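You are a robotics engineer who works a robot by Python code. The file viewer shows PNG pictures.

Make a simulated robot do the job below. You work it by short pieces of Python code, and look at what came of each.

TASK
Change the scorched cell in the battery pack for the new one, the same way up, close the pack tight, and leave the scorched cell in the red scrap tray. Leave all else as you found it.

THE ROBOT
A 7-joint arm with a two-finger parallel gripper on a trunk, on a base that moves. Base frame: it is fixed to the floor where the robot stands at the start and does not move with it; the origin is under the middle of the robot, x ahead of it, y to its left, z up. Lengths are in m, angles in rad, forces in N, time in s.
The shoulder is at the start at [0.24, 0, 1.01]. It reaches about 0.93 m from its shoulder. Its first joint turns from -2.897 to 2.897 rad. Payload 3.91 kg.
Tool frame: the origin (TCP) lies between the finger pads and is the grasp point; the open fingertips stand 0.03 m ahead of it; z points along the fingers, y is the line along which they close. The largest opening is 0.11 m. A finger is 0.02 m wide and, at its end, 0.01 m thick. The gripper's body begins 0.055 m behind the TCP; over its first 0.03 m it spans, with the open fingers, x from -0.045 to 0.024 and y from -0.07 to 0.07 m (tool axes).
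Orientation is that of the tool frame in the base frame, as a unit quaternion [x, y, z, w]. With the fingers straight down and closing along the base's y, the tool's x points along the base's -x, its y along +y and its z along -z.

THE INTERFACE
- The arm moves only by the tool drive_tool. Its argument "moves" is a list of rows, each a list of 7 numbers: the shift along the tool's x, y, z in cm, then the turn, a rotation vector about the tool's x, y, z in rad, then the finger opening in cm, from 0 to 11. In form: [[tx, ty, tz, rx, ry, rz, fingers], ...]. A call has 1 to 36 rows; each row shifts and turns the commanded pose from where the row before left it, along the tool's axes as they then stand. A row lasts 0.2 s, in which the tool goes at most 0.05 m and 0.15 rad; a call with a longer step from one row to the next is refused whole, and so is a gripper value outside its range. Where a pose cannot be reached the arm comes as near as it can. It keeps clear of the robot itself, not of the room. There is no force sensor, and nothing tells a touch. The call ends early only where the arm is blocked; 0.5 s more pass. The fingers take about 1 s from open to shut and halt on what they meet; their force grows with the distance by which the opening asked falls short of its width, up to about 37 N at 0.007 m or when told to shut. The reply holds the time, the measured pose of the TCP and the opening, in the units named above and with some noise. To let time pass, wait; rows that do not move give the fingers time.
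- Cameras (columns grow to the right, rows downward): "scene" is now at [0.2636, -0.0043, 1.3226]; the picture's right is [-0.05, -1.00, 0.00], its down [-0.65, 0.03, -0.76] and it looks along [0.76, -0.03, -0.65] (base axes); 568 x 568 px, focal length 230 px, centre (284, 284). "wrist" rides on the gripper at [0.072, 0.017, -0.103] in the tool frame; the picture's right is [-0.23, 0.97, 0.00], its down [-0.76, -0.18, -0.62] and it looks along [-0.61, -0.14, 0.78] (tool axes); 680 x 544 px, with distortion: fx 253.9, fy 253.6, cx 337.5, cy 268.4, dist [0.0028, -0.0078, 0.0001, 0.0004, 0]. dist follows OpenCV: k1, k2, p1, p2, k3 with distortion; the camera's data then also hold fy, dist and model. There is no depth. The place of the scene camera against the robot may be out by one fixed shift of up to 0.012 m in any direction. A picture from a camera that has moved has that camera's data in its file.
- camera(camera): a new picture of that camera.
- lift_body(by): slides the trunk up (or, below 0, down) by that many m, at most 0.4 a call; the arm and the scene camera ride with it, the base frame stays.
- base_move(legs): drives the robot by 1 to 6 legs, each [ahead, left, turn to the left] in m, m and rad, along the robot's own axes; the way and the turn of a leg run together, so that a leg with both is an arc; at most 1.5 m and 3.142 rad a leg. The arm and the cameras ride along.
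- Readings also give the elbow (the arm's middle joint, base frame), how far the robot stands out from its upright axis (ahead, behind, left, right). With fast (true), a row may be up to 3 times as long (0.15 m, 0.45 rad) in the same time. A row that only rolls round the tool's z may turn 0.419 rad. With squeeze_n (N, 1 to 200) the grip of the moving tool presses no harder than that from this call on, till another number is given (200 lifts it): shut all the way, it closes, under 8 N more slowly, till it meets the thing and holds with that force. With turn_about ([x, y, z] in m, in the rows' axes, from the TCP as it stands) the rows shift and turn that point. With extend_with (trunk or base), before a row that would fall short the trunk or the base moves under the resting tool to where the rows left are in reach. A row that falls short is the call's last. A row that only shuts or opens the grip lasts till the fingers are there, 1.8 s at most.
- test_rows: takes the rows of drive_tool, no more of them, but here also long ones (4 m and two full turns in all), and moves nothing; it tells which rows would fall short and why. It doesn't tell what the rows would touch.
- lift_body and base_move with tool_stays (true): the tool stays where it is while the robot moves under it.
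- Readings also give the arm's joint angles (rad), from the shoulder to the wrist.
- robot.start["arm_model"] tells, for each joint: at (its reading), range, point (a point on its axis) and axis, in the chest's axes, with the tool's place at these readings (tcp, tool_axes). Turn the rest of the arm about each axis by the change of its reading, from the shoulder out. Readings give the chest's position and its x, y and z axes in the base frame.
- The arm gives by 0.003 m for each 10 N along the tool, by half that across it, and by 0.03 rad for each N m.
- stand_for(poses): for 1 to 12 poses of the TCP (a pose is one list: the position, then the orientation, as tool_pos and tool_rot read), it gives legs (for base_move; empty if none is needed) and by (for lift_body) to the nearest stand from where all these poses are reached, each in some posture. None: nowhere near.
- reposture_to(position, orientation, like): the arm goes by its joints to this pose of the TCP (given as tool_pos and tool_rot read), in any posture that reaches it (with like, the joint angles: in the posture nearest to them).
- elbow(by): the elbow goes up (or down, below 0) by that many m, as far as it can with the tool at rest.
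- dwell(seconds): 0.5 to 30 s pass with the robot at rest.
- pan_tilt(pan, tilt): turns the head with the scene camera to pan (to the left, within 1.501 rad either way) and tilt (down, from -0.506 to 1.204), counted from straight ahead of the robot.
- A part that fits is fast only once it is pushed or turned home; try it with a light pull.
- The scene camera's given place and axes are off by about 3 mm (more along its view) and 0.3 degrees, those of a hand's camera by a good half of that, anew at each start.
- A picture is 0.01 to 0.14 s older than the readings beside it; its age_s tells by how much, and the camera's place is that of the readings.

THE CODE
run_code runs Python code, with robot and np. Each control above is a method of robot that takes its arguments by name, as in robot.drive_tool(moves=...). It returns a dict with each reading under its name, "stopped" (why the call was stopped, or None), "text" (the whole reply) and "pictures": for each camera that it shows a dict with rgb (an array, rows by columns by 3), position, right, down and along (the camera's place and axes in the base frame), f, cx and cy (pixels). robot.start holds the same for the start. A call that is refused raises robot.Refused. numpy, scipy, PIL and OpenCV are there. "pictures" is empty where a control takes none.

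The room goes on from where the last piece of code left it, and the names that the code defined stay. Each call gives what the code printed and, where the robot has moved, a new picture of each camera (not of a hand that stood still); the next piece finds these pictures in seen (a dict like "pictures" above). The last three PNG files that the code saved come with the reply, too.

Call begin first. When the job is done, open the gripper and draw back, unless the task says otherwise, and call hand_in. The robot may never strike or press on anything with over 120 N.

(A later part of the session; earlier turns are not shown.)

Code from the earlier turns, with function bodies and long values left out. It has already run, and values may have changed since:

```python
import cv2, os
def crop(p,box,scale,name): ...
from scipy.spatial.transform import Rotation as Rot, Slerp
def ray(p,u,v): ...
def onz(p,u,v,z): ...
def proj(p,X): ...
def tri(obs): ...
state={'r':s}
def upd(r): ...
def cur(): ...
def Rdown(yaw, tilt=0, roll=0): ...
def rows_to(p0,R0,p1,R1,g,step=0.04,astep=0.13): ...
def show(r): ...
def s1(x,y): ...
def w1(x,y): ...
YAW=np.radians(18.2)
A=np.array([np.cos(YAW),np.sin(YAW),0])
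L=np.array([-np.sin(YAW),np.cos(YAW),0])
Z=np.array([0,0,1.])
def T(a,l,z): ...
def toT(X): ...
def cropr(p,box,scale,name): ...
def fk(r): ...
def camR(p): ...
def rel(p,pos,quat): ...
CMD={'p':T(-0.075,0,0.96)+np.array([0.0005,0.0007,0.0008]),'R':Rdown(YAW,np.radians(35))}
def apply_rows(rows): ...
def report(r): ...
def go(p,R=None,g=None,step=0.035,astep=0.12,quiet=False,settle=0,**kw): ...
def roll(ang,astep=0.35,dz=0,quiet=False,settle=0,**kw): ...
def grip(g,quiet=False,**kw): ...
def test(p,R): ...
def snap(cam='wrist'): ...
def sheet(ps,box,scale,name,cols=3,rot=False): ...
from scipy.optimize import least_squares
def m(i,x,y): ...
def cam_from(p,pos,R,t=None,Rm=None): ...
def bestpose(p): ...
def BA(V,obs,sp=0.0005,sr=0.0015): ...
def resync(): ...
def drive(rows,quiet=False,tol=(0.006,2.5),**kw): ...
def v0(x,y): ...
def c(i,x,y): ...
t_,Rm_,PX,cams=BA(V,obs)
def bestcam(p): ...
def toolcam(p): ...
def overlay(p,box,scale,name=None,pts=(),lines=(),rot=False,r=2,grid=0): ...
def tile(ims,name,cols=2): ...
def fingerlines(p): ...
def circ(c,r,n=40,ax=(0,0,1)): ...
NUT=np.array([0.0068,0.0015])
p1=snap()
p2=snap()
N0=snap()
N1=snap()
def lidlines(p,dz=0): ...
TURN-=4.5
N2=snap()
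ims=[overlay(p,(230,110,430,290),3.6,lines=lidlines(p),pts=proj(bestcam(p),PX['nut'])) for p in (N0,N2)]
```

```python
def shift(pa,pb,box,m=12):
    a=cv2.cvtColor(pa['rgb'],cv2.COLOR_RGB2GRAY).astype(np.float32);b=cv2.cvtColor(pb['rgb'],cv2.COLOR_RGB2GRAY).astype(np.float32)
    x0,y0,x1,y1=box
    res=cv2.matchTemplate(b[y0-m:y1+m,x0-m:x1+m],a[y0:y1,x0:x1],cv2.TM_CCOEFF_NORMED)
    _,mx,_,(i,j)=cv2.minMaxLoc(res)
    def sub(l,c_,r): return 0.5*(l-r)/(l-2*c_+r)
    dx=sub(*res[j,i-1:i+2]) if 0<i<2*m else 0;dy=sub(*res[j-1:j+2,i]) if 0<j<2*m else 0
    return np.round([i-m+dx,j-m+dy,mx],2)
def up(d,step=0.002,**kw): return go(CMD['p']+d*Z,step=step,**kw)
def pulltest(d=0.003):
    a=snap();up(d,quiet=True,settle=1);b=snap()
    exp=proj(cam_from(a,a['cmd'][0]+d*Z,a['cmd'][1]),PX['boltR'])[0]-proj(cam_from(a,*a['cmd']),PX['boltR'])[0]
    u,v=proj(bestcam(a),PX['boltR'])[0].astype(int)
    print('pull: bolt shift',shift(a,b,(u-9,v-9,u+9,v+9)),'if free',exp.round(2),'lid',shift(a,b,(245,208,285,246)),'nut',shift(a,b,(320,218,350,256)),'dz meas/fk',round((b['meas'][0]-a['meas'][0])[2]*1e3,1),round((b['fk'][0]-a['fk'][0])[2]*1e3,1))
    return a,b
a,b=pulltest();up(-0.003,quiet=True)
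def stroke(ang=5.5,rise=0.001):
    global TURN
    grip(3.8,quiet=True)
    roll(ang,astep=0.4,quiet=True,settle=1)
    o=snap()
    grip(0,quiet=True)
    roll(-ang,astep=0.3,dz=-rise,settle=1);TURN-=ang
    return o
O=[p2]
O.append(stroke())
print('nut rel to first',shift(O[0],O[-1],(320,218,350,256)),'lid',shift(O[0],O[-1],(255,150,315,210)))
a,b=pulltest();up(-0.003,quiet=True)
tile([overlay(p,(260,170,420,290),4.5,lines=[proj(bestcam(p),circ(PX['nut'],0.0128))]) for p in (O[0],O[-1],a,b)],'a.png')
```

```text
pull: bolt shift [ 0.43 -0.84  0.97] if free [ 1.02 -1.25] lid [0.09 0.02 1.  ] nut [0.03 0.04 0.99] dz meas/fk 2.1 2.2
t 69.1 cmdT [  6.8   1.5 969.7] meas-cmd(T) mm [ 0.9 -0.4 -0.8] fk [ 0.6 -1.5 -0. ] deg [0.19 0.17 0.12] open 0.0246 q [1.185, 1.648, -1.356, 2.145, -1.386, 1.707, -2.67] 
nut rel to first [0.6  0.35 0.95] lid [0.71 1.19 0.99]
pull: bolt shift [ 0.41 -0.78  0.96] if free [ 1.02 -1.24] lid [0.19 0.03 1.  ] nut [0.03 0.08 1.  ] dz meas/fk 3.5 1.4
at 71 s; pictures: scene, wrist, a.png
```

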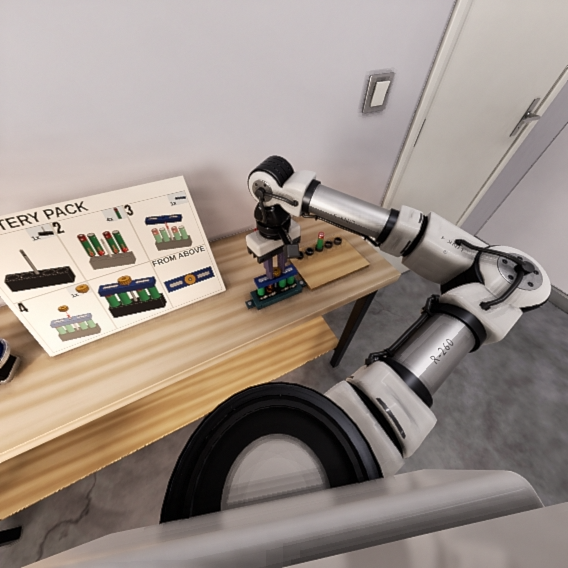

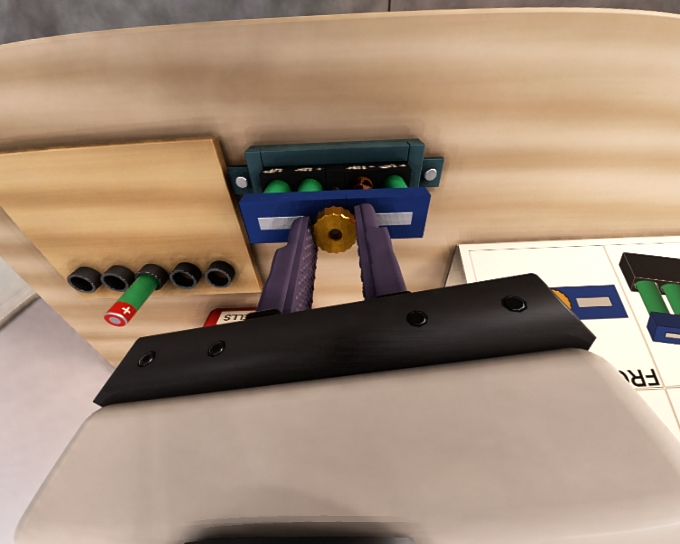

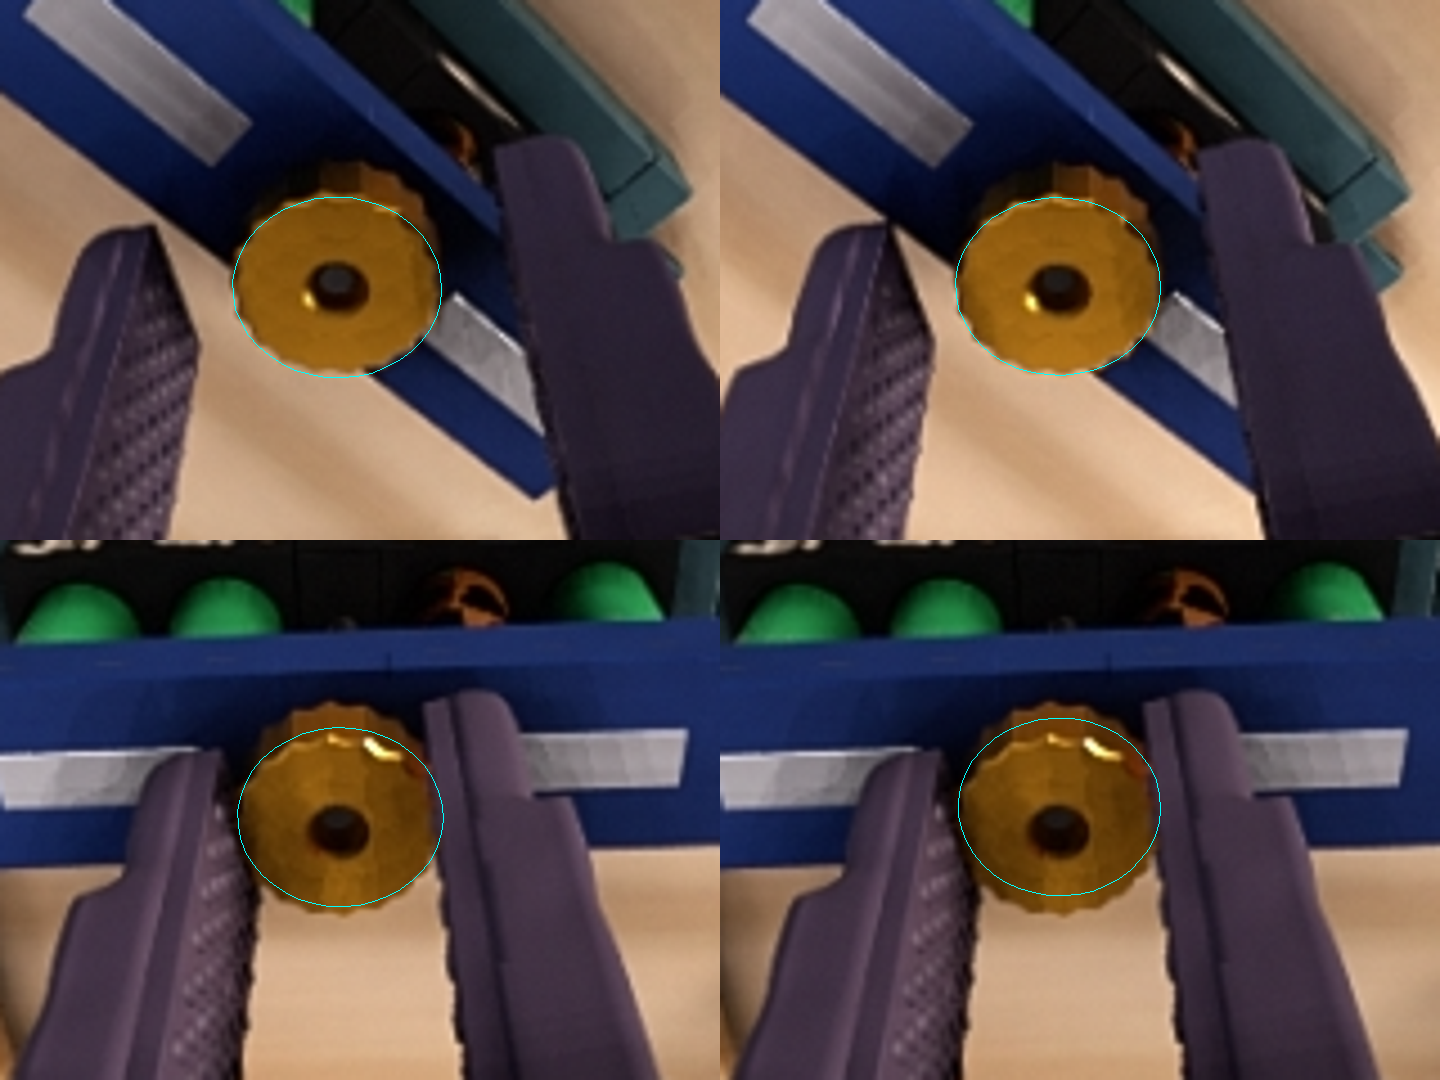

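```python
def pulltest(d=0.0025):
    a=snap();up(d,quiet=True,settle=1);b=snap()
    u,v=proj(bestcam(a),PX['boltR'])[0].astype(int)
    sl=shift(a,b,(245,205,285,246))
    print('   pull: bolt',shift(a,b,(u-9,v-9,u+9,v+9)),'lid',sl,'nut',shift(a,b,(320,218,350,256)))
    return a,b,np.hypot(*sl[:2])>0.8
for k in range(4):
    O.append(stroke(rise=0.0007))
    print('   turns',round(TURN/2/np.pi,2),'hole',shift(O[0],O[-1],(322,238,348,258)),'lid',shift(O[0],O[-1],(255,150,315,210)))
    a,b,free=pulltest()
    if free: print('FREE');break
    up(-0.0025,quiet=True)
tile([overlay(p,(260,170,420,290),3,lines=[proj(bestcam(p),circ(PX['nut'],0.0128))]) for p in O+[a,b]],'a.png',cols=3)
```

```text
t 81.1 cmdT [  6.8   1.5 970.4] meas-cmd(T) mm [0.4 0.6 2.4] fk [0.3 0.  0. ] deg [ 0.28 -0.16  0.12] open 0.0248 q [1.182, 1.634, -1.346, 2.149, -1.395, 1.717, -2.665] 
   turns -2.63 hole [-0.85 -1.81  0.94] lid [-0.71 -1.17  0.98]
   pull: bolt [1.16 0.13 0.99] lid [0.35 0.08 0.99] nut [0.01 0.04 1.  ]
t 92.9 cmdT [  6.8   1.5 971.1] meas-cmd(T) mm [-0.  -0.   0.2] fk [-0.1 -0.  -1. ] deg [ 0.14 -0.08  0.01] open 0.0239 q [1.178, 1.623, -1.339, 2.145, -1.398, 1.733, -2.663] 
   turns -3.5 hole [ 1.29 -0.79  0.93] lid [ 0.65 -0.76  0.99]
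   pull: bolt [ 0.53 -0.23  0.96] lid [ 0.14 -0.02  1.  ] nut [-0.    0.08  1.  ]
t 105.0 cmdT [  6.8   1.5 971.8] meas-cmd(T) mm [-0.7 -0.  -1. ] fk [-0.6 -0.5 -1.3] deg [-0.11 -0.03  0.35] open 0.0241 q [1.185, 1.655, -1.356, 2.147, -1.384, 1.703, -2.672] 
   turns -4.38 hole [2.9  2.07 0.9 ] lid [1.34 0.89 0.98]
   pull: bolt [-0.12 -0.98  1.  ] lid [ 0.08 -0.99  1.  ] nut [0.02 0.02 1.  ]
FREE
at 107 s; pictures: scene, wrist, a.png
```

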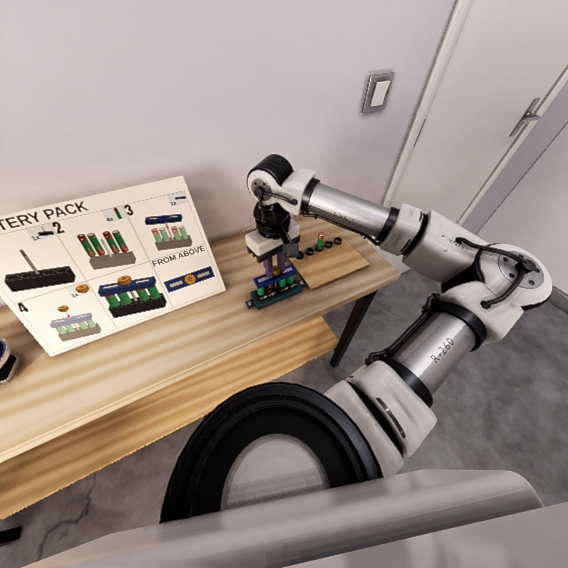

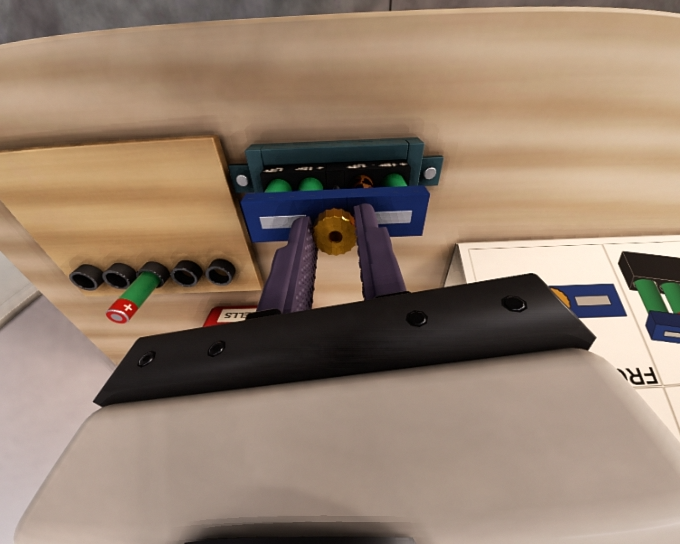

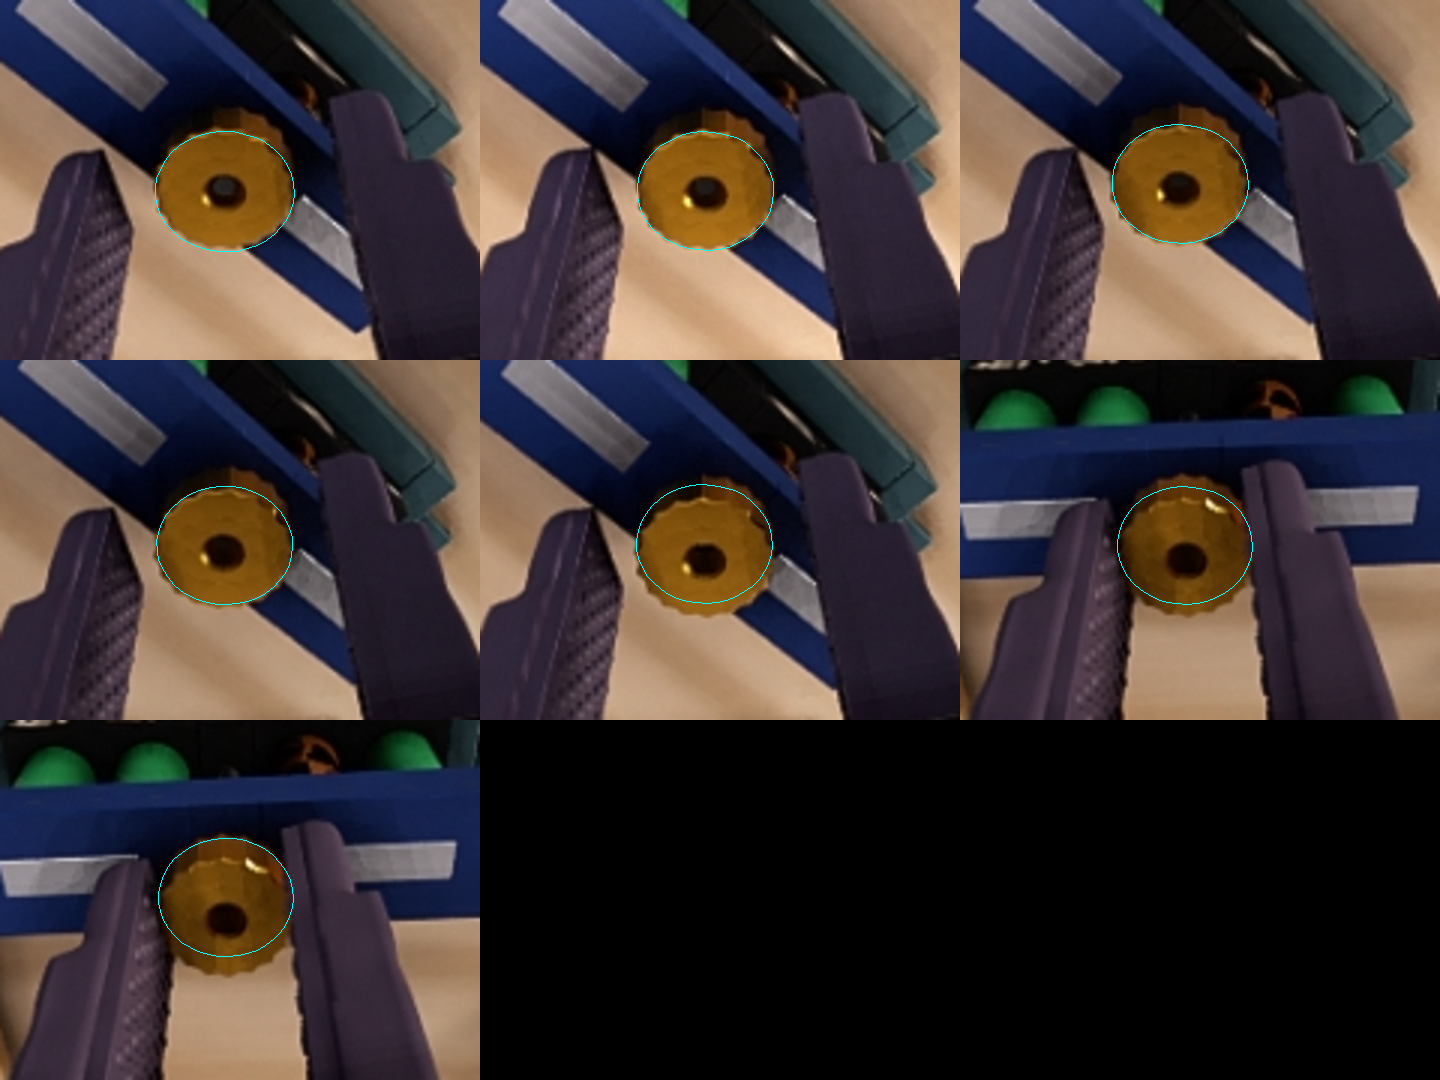

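```python
a2,b2,free=pulltest(0.004)
print('holder',shift(a2,b2,(262,165,325,195)))
tile([overlay(p,(230,130,450,280),3.3,lines=lidlines(p)) for p in (a2,b2)],'a.png')
```

```text
pull: bolt [ 1.42 -1.37  0.97] lid [ 1.03 -3.87  0.98] nut [0.   0.02 1.  ]
holder [ 0.65 -1.92  0.93]
at 109 s; pictures: scene, wrist, a.png
```

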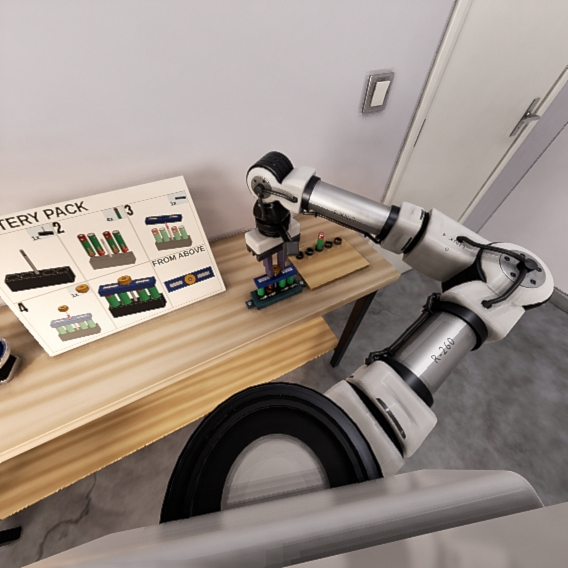

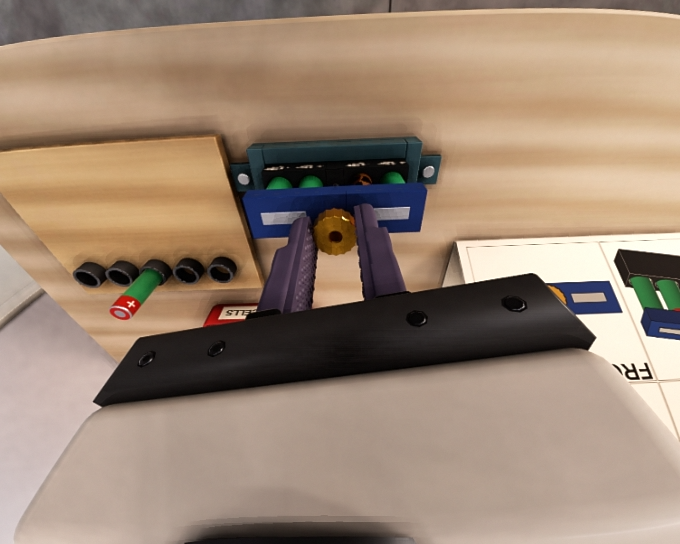

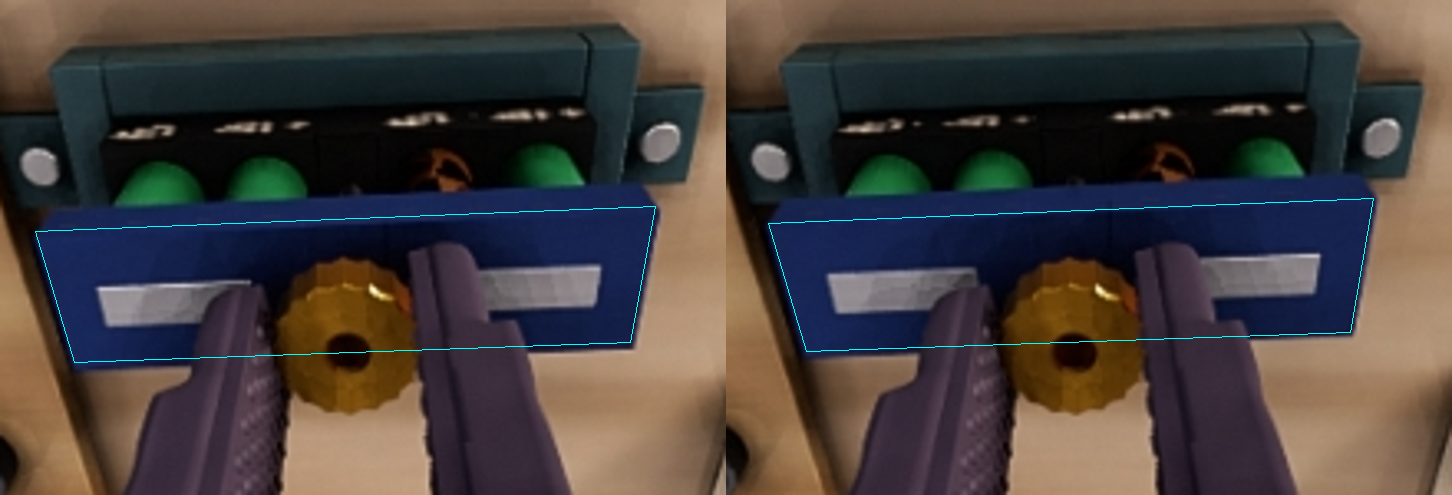

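```python
up(0.01,quiet=True)
up(0.03,step=0.01,quiet=True)
P1=snap()
RN=Rdown(YAW-np.pi/2)
NUTP=(0.035,-0.125)
go(T(*NUTP,1.0),RN,quiet=True)
P2=snap()
go(T(*NUTP,0.91),step=0.02,settle=1)
P3=snap()
tile([overlay(P1,(230,130,450,280),3.3,lines=lidlines(P1)),overlay(P3,(230,130,450,280),3.3)],'a.png')
```

```text
t 117.9 cmdT [  35. -125.  910.] meas-cmd(T) mm [ 0.6 -0.3 -3.7] fk [-0.1 -1.3 -3.5] deg [ 0.29  0.21 -0.13] open 0.0243 q [1.257, 1.698, -1.593, 1.862, -1.45, 1.511, -1.29]
at 118 s; pictures: scene, wrist, a.png
```

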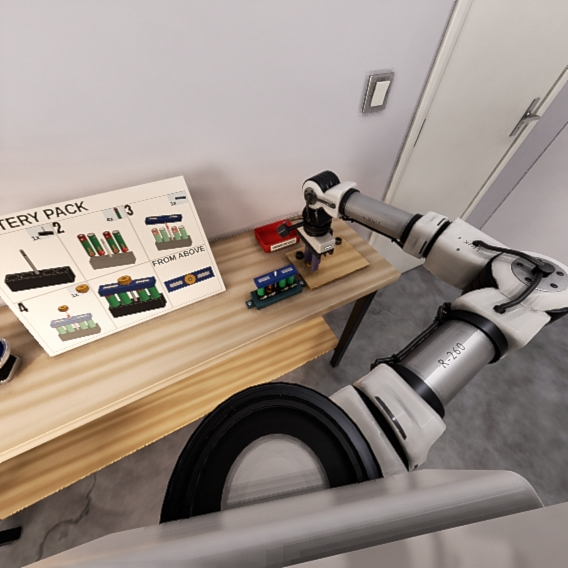

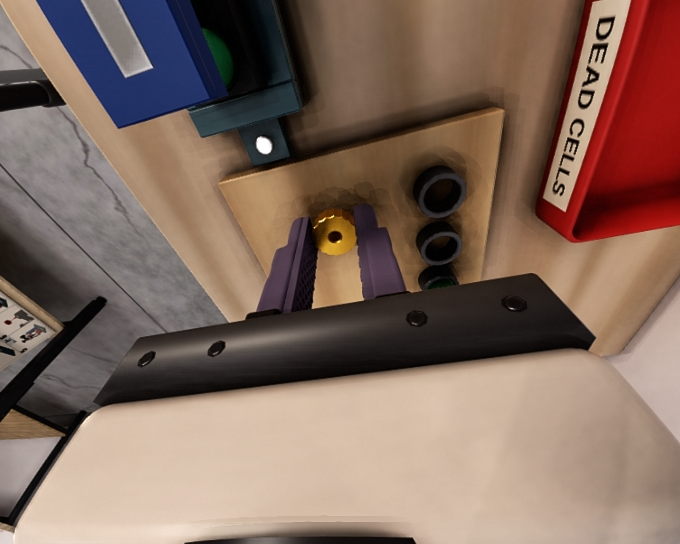

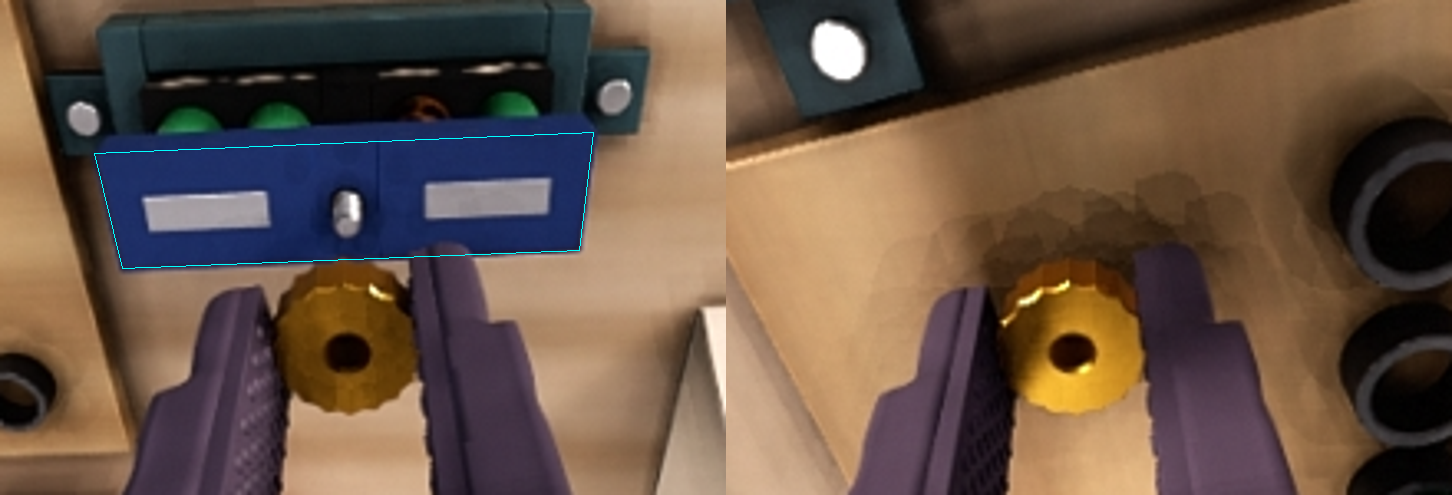

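```python
def gray(p): return cv2.cvtColor(p['rgb'],cv2.COLOR_RGB2GRAY)
def motion(pa,pb,pts,win=21):
    """true tool motion (T frame, mm) between two pictures, from tracked known points"""
    pa0,Ra=bestpose(pa);ca=cam_from(pa,pa0,Ra);pts=np.array(pts)
    ua=proj(ca,pts).astype(np.float32)
    dcmd=pb['cmd'][0]-pa['cmd'][0]
    ub0=proj(cam_from(pa,pa0+dcmd,Ra),pts).astype(np.float32)
    ub,st,er=cv2.calcOpticalFlowPyrLK(gray(pa),gray(pb),ua.reshape(-1,1,2),ub0.reshape(-1,1,2).copy(),winSize=(win,win),maxLevel=1,flags=cv2.OPTFLOW_USE_INITIAL_FLOW,criteria=(3,50,0.001))
    ub=ub[:,0];ok=st[:,0]==1
    def f(x):
        cb=cam_from(pa,pa0+x[:3],Rot.from_rotvec(x[3:])*Ra)
        return np.concatenate([((proj(cb,pts)-ub)[ok]/0.15).ravel(),x[3:]/0.002])
    o=least_squares(f,np.concatenate([dcmd,np.zeros(3)]),x_scale=1e-3,loss='soft_l1')
    return np.array([o.x[:3]@A,o.x[:3]@L,o.x[2]])*1000
def zinfo(p): return [round(p[k][0][2]*1000,1) for k in ('cmd','meas','fk')]
def touchdown(pts,zmin,step=0.0015,n=20,need=2):
    a=snap();miss=0;tot=0
    while CMD['p'][2]-step>=zmin-1e-6 and n>0:
        n-=1
        up(-step,quiet=True,settle=1);b=snap();mv=motion(a,b,pts);tot+=mv[2]
        print(zinfo(b),'moved',mv.round(2),'tot',round(tot,2));a=b
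        miss=miss+1 if -mv[2]<0.4*step*1000 else 0
        if miss>=need: print('touch');break
    return a
print(zinfo(P3))
PB=[PX['boltR'],PX['ring1'],PX['ring2'],onz(bestcam(P3),220,181,0.861),onz(bestcam(P3),503,109,0.861),onz(bestcam(P3),580,150,0.875),onz(bestcam(P3),118,127,0.9333)]
print([ (toT(x)*1000).round(1) for x in PB])
go(T(*NUTP,0.902),step=0.004,settle=1)
P4=touchdown(PB,0.8885)
```

```text
[np.float64(910.0), np.float64(906.8), np.float64(906.6)]
[array([  6.3, -77.9, 858. ]), array([  96.3, -122.3,  874.9]), array([  96.5, -158.2,  874.5]), array([-26.1, -89.8, 861. ]), array([131.8, -89.6, 861. ]), array([ 165.6, -113.9,  875. ]), array([ -7.8, -52.9, 933.3])]
t 119.3 cmdT [  35. -125.  902.] meas-cmd(T) mm [-0.  -0.1 -1.5] fk [ 0.4 -1.4 -3. ] deg [ 0.29  0.21 -0.13] open 0.0243 q [1.255, 1.689, -1.606, 1.862, -1.463, 1.501, -1.286] 
[np.float64(900.5), np.float64(898.0), np.float64(898.8)] moved [-0.78  0.44 -0.05] tot -0.05
[np.float64(899.0), np.float64(897.1), np.float64(896.7)] moved [-0.04  0.04 -2.29] tot -2.34
[np.float64(897.5), np.float64(895.5), np.float64(895.2)] moved [ 0.5   0.89 -1.15] tot -3.49
[np.float64(896.0), np.float64(894.4), np.float64(894.2)] moved [-0.42 -0.94 -0.95] tot -4.44
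[np.float64(894.5), np.float64(894.4), np.float64(894.5)] moved [-0.13  0.04 -0.16] tot -4.6
[np.float64(893.0), np.float64(894.4), np.float64(894.6)] moved [-0.08  0.01 -0.11] tot -4.72
touch
at 126 s; pictures: scene, wrist
```

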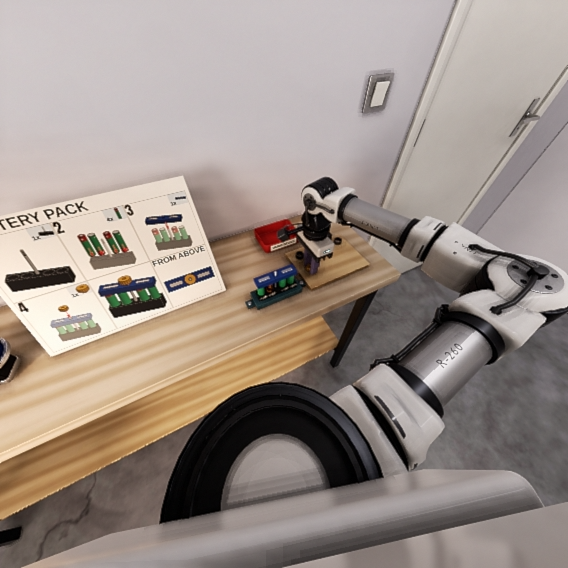

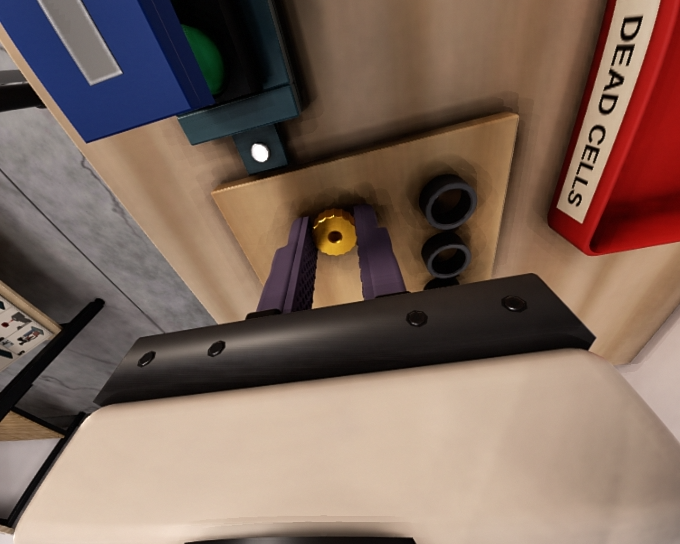

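```python
CMD['p']=CMD['p']-0.0018*Z
ZB=0.8619
up(0.002,quiet=True,settle=1)
grip(2.9,quiet=True);grip(4.2,quiet=True)
P5=snap()
up(0.03,step=0.01,quiet=True)
P6=snap()
go(T(*NUTP,1.0),quiet=True)
go(T(*NUT,1.0),g=4.6,settle=1)
L0=snap()
go(T(*NUT,0.975),settle=1,step=0.015)
L1=snap()
tile([overlay(P5,(250,150,420,280),4),overlay(P6,(250,150,420,280),4)],'a.png')
tile([overlay(p,(250,70,420,290),4,lines=lidlines(p)+fingerlines(p)) for p in (L0,L1)],'b.png')
```

```text
t 132.8 cmdT [   6.8    1.5 1000. ] meas-cmd(T) mm [-4.5  0.2  1.3] fk [-5.3 -0.8  0.1] deg [ 0.03 -0.16 -0.06] open 0.0461 q [1.232, 1.859, -1.379, 2.133, -1.225, 1.573, -0.96] 
t 134.2 cmdT [  6.8   1.5 975. ] meas-cmd(T) mm [-1.9 -0.4 -0.3] fk [-2.7 -1.2 -0.6] deg [ 0.16  0.03 -0.06] open 0.0461 q [1.223, 1.829, -1.435, 2.147, -1.278, 1.539, -0.951]
at 135 s; pictures: scene, wrist, a.png, b.png
```

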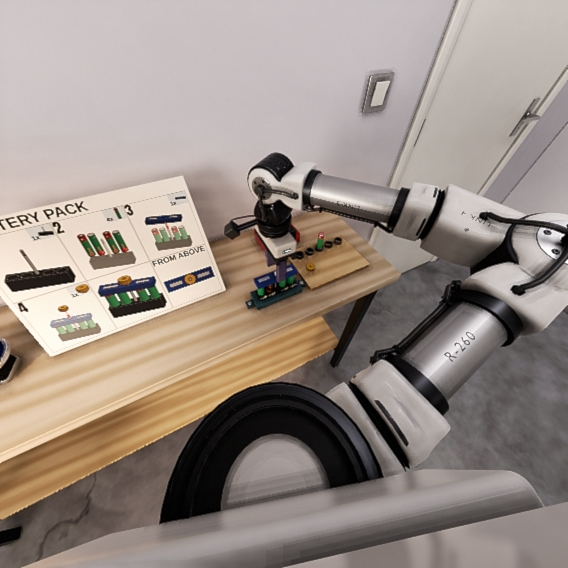

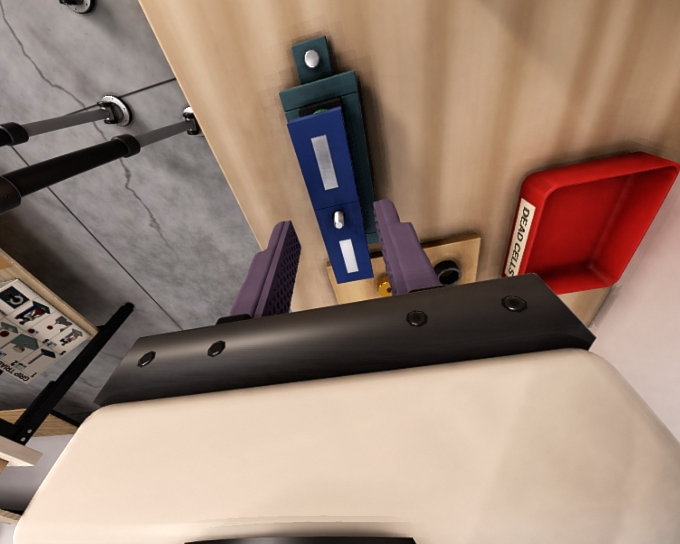

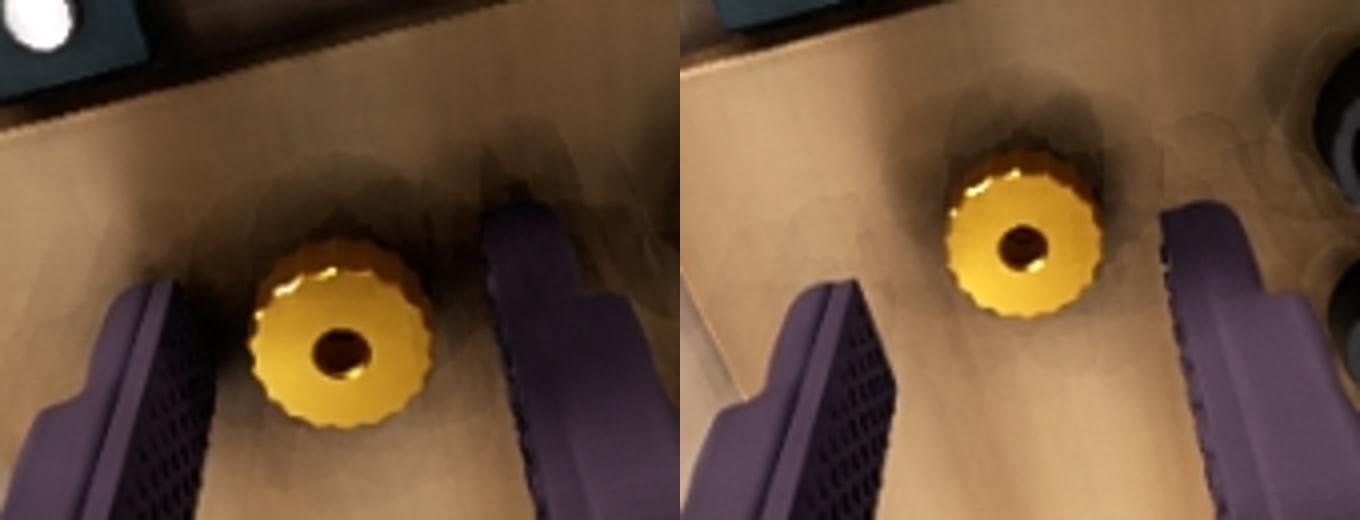

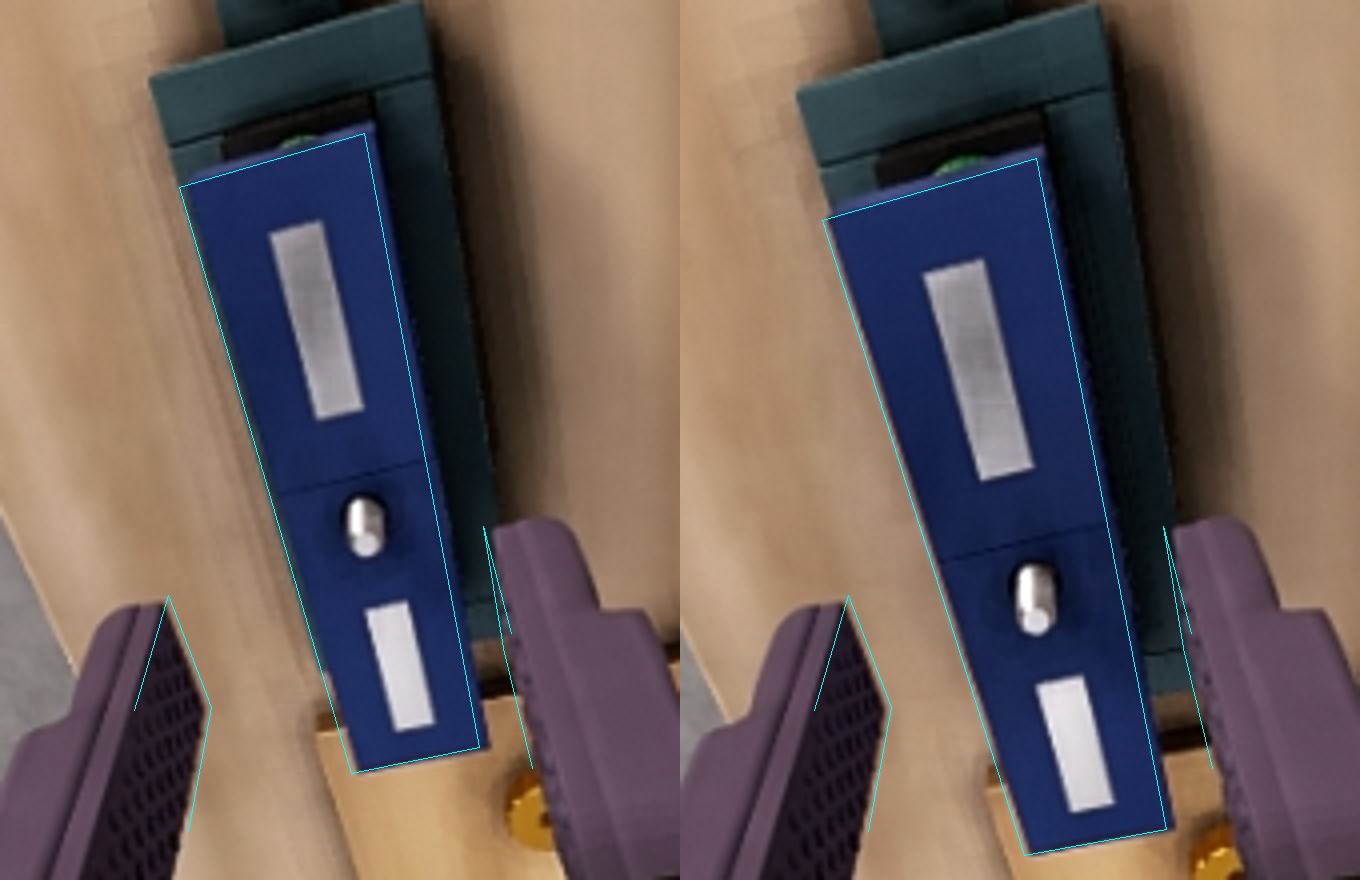

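```python
def bestpose(p):
    pos=(p['meas'][0]+p['fk'][0])/2
    R=Rot.from_quat([p['meas'][1].as_quat(),p['fk'][1].as_quat()]).mean()
    return pos,R
def now():
    p,R=cur();pf,Rf=fk(state['r']);return (p+pf)/2,Rot.from_quat([R.as_quat(),Rf.as_quat()]).mean()
def servo(p,R=None,tol=0.0008,n=4,gain=0.8,mask=(1,1,1),**kw):
    p=np.array(p,float)
    for i in range(n):
        upd(robot.dwell(seconds=0.5))
        e=p-now()[0];eT=np.array([e@A,e@L,e[2]])*np.array(mask)
        if np.abs(eT).max()<tol:break
        go(CMD['p']+gain*(eT[0]*A+eT[1]*L+eT[2]*Z),R,step=0.002,quiet=True,settle=1)
    print('servo: at',(toT(now()[0])*1000).round(1),'cmd',(toT(CMD['p'])*1000).round(1),'after',i)
go(T(*NUT,0.953),step=0.006,settle=2)
servo(T(*NUT,0.952))
L2=snap()
overlay(L2,(250,70,420,290),4,'a.png',lines=lidlines(L2)+fingerlines(L2),pts=proj(toolcam(L2),[[0,0,bestpose(L2)[0][2]-0.9333]]))
```

```text
t 136.0 cmdT [  6.8   1.5 953. ] meas-cmd(T) mm [ 0.9 -1.6 -0.4] fk [ 0.1 -1.9 -0.7] deg [0.32 0.05 0.03] open 0.0461 q [1.213, 1.805, -1.485, 2.154, -1.326, 1.51, -0.948] 
servo: at [  6.8   1.5 952.4] cmd [  6.6   3.3 952.6] after 1
at 138 s; pictures: scene, wrist, a.png
```

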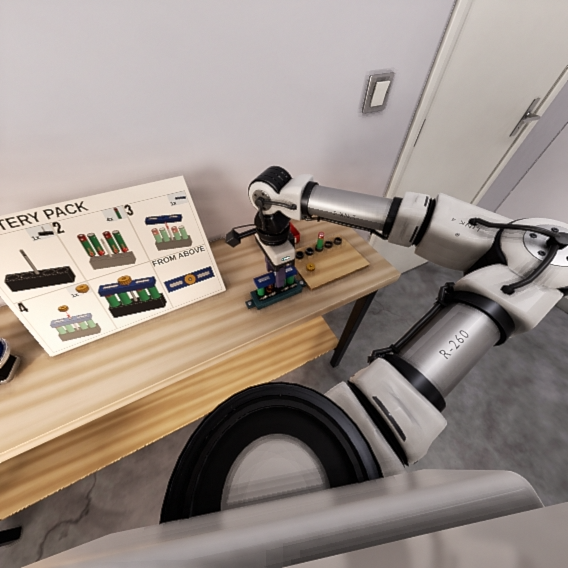

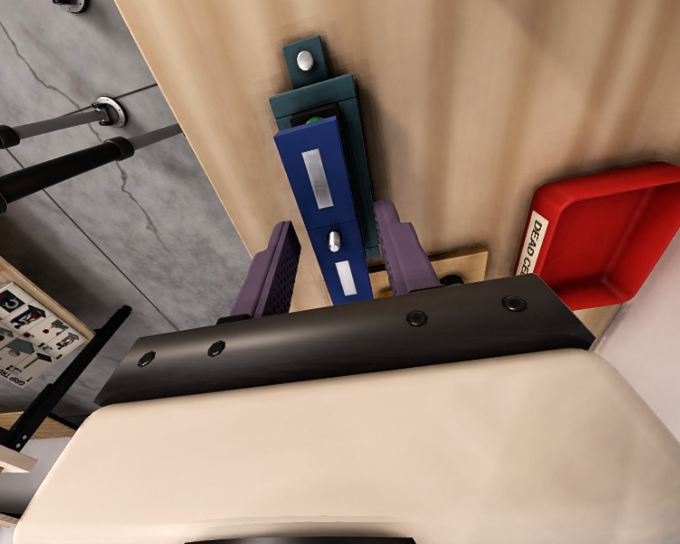

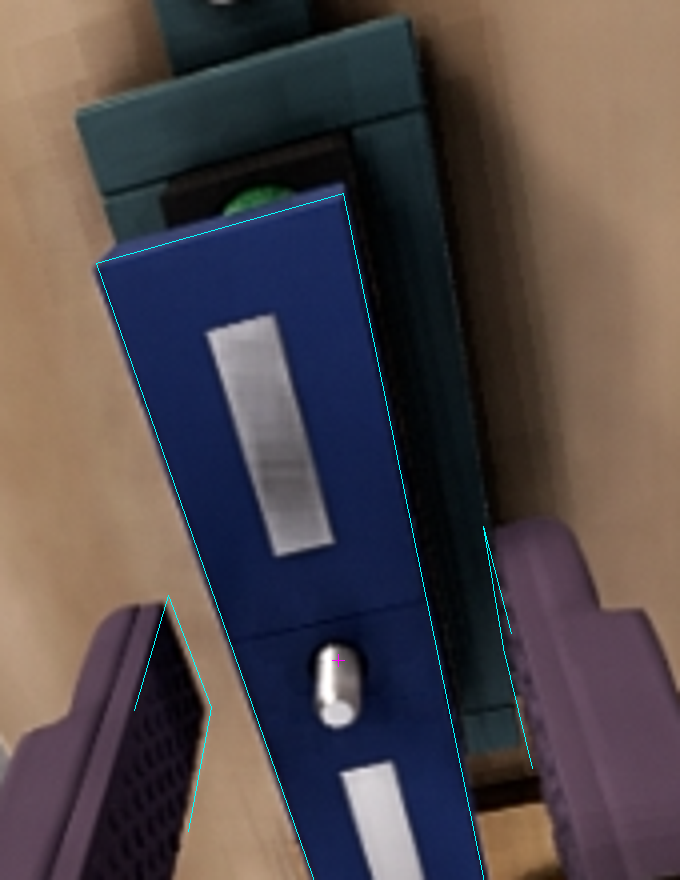

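```python
grip(0)
L3=snap()
up(0.008,quiet=True,settle=1);L4=snap()
print(motion(L3,L4,[PX['boltL'],onz(bestcam(L3),272,98,0.872),onz(bestcam(L3),352,75,0.872),onz(bestcam(L3),540,230,0.872),onz(bestcam(L3),487,250,0.862)]))
print('lid',shift(L3,L4,(300,145,335,212)),'holder',shift(L3,L4,(287,98,342,114),6))
tile([overlay(p,(250,70,420,290),4,lines=lidlines(p)) for p in (L3,L4)],'a.png')
```

```text
t 139.0 cmdT [  6.6   3.3 952.6] meas-cmd(T) mm [ 0.4 -1.5 -0.3] fk [ 0.1 -1.6 -0. ] deg [ 0.23  0.12 -0.13] open 0.0278 q [1.21, 1.806, -1.484, 2.157, -1.325, 1.51, -0.941] 
[-0.9527 -0.1678  8.2304]
lid [0.01 0.   1.  ] holder [ 1.38 -1.86  0.98]
at 142 s; pictures: scene, wrist, a.png
```

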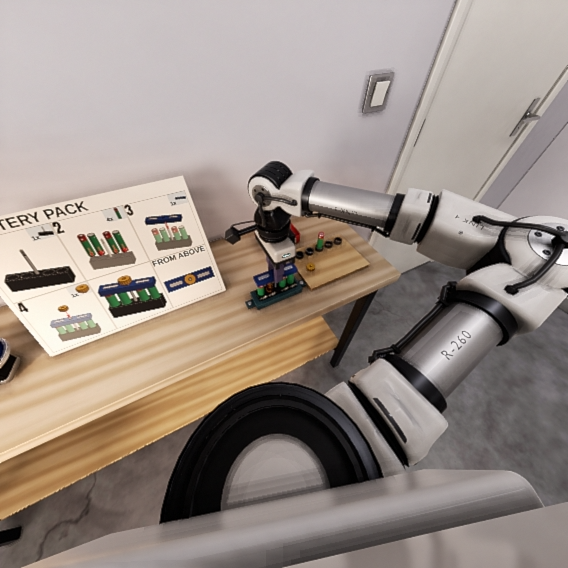

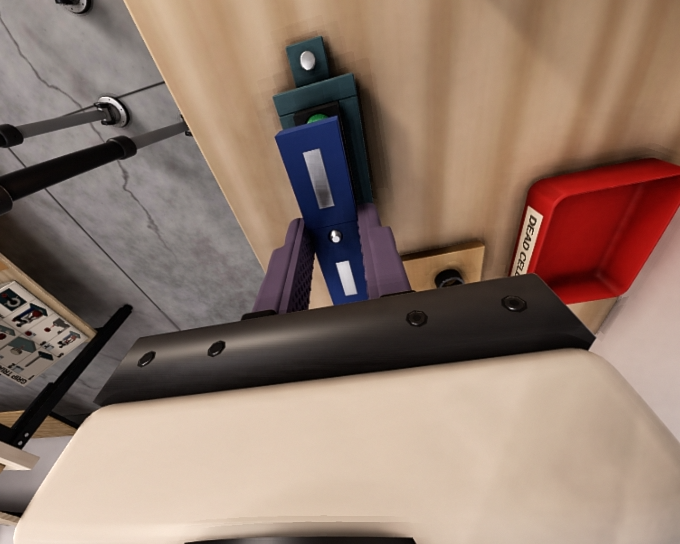

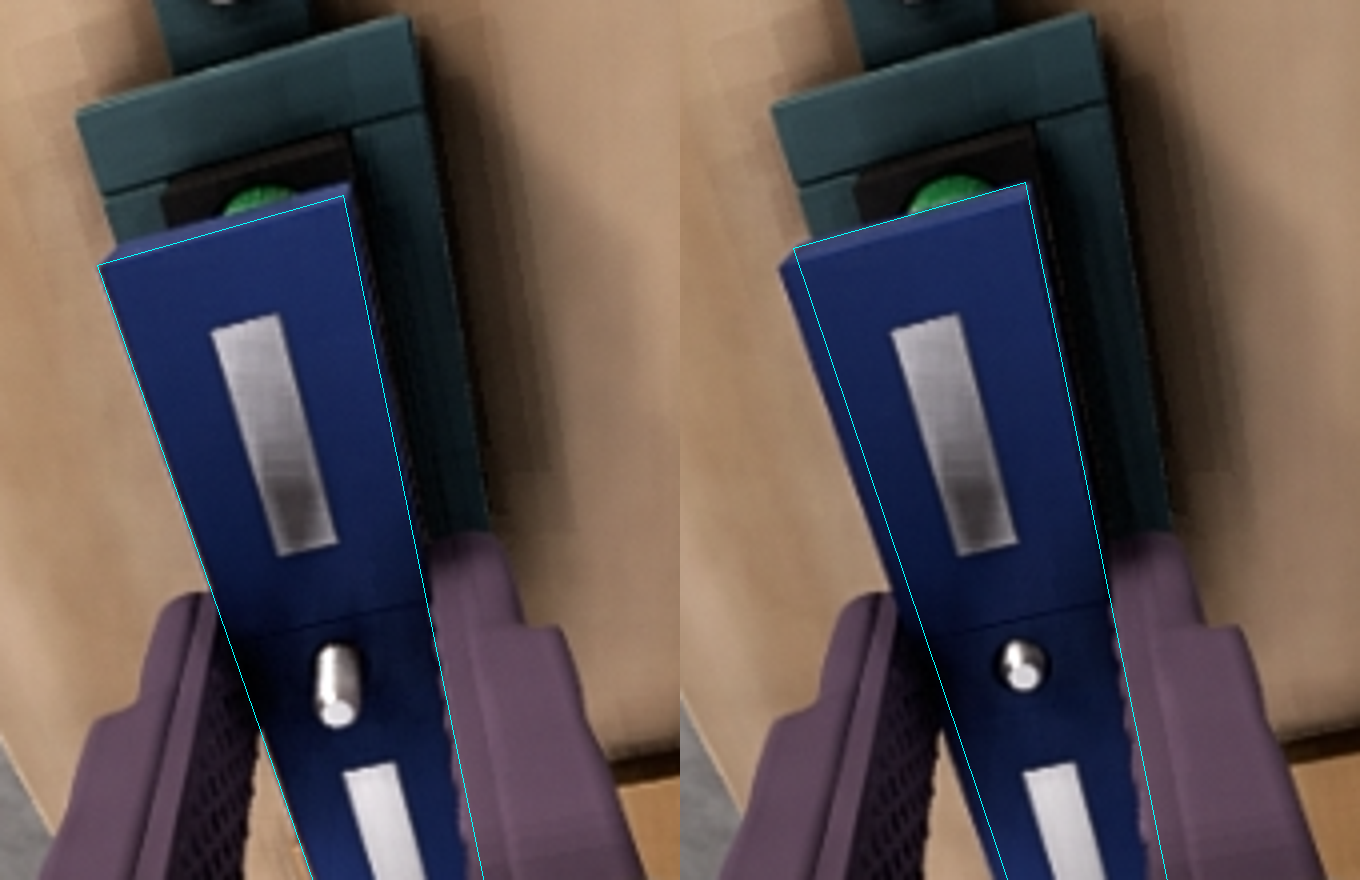

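```python
LREF=[L3,L4]
for d in (0.008,0.008,0.008,0.015):
    up(d,quiet=True,settle=1);LREF.append(snap())
up(0.02,step=0.01,quiet=True)
LIDP=(-0.005,-0.22)
go(T(*LIDP,1.01),step=0.025,quiet=True)
L5=snap()
go(T(*LIDP,0.915),step=0.015,settle=1)
L6=snap()
tile([overlay(p,(260,70,400,290),2.6) for p in LREF[2:]],'a.png',cols=4)
```

```text
t 155.0 cmdT [  -5. -220.  915.] meas-cmd(T) mm [-1.5  1.4  0.4] fk [-1.3  0.9  0.4] deg [0.07 0.09 0.03] open 0.0278 q [1.388, 1.67, -1.569, 1.738, -1.471, 1.557, -1.541]
at 156 s; pictures: scene, wrist, a.png
```

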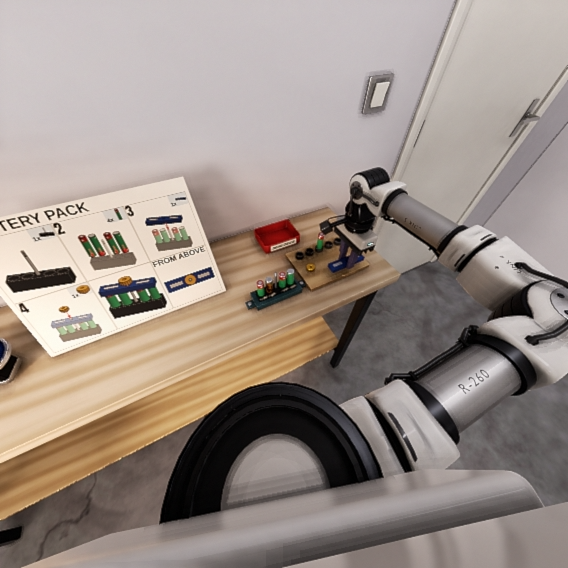

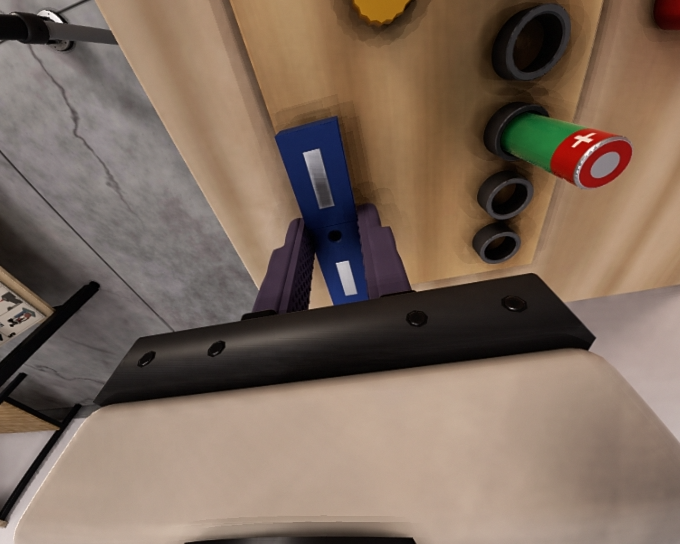

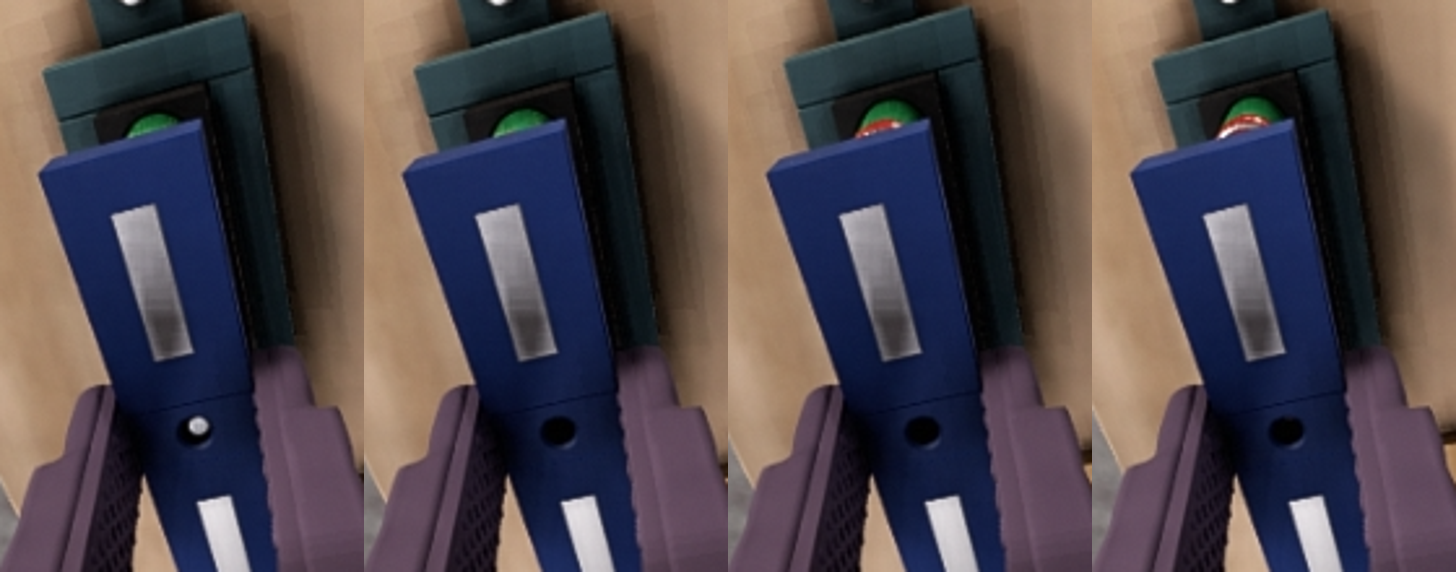

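```python
cm=bestcam(L6)
PB=[onz(cm,505,197,0.875),onz(cm,498,244,0.875),onz(cm,604,164,0.927),onz(cm,380,22,0.877),onz(cm,535,42,0.875),onz(cm,530,262,ZB)]
print([(toT(x)*1000).round(1) for x in PB])
go(T(*LIDP,0.901),step=0.004,settle=1)
L7=touchdown(PB,0.888)
```

```text
[array([  95.8, -229.7,  875. ]), array([  96.9, -264.2,  875. ]), array([  98.2, -195.1,  927. ]), array([  32.5, -137.4,  877. ]), array([  97.1, -158.1,  875. ]), array([ 131.7, -298.3,  861.9])]
t 156.6 cmdT [  -5. -220.  901.] meas-cmd(T) mm [-2.3  2.7  0.9] fk [-1.1  0.6  1.8] deg [0.23 0.12 0.03] open 0.0278 q [1.388, 1.655, -1.588, 1.74, -1.489, 1.539, -1.543] 
[np.float64(899.5), np.float64(899.4), np.float64(899.9)] moved [ 0.    0.22 -1.9 ] tot -1.9
[np.float64(898.0), np.float64(899.0), np.float64(898.2)] moved [ 0.43 -1.28 -1.68] tot -3.58
[np.float64(896.5), np.float64(896.7), np.float64(897.0)] moved [ 0.46  0.97 -1.1 ] tot -4.68
[np.float64(895.0), np.float64(895.3), np.float64(895.2)] moved [ 0.02  0.01 -2.17] tot -6.85
[np.float64(893.5), np.float64(894.8), np.float64(894.7)] moved [-0.02  0.11 -0.11] tot -6.96
[np.float64(892.0), np.float64(894.8), np.float64(894.9)] moved [ 0.01 -0.28 -0.71] tot -7.67
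[np.float64(890.5), np.float64(894.5), np.float64(893.9)] moved [ 0.05  0.22 -0.03] tot -7.69
[np.float64(889.0), np.float64(894.5), np.float64(894.1)] moved [ 0.03  0.   -0.04] tot -7.73
touch
at 165 s; pictures: scene, wrist
```

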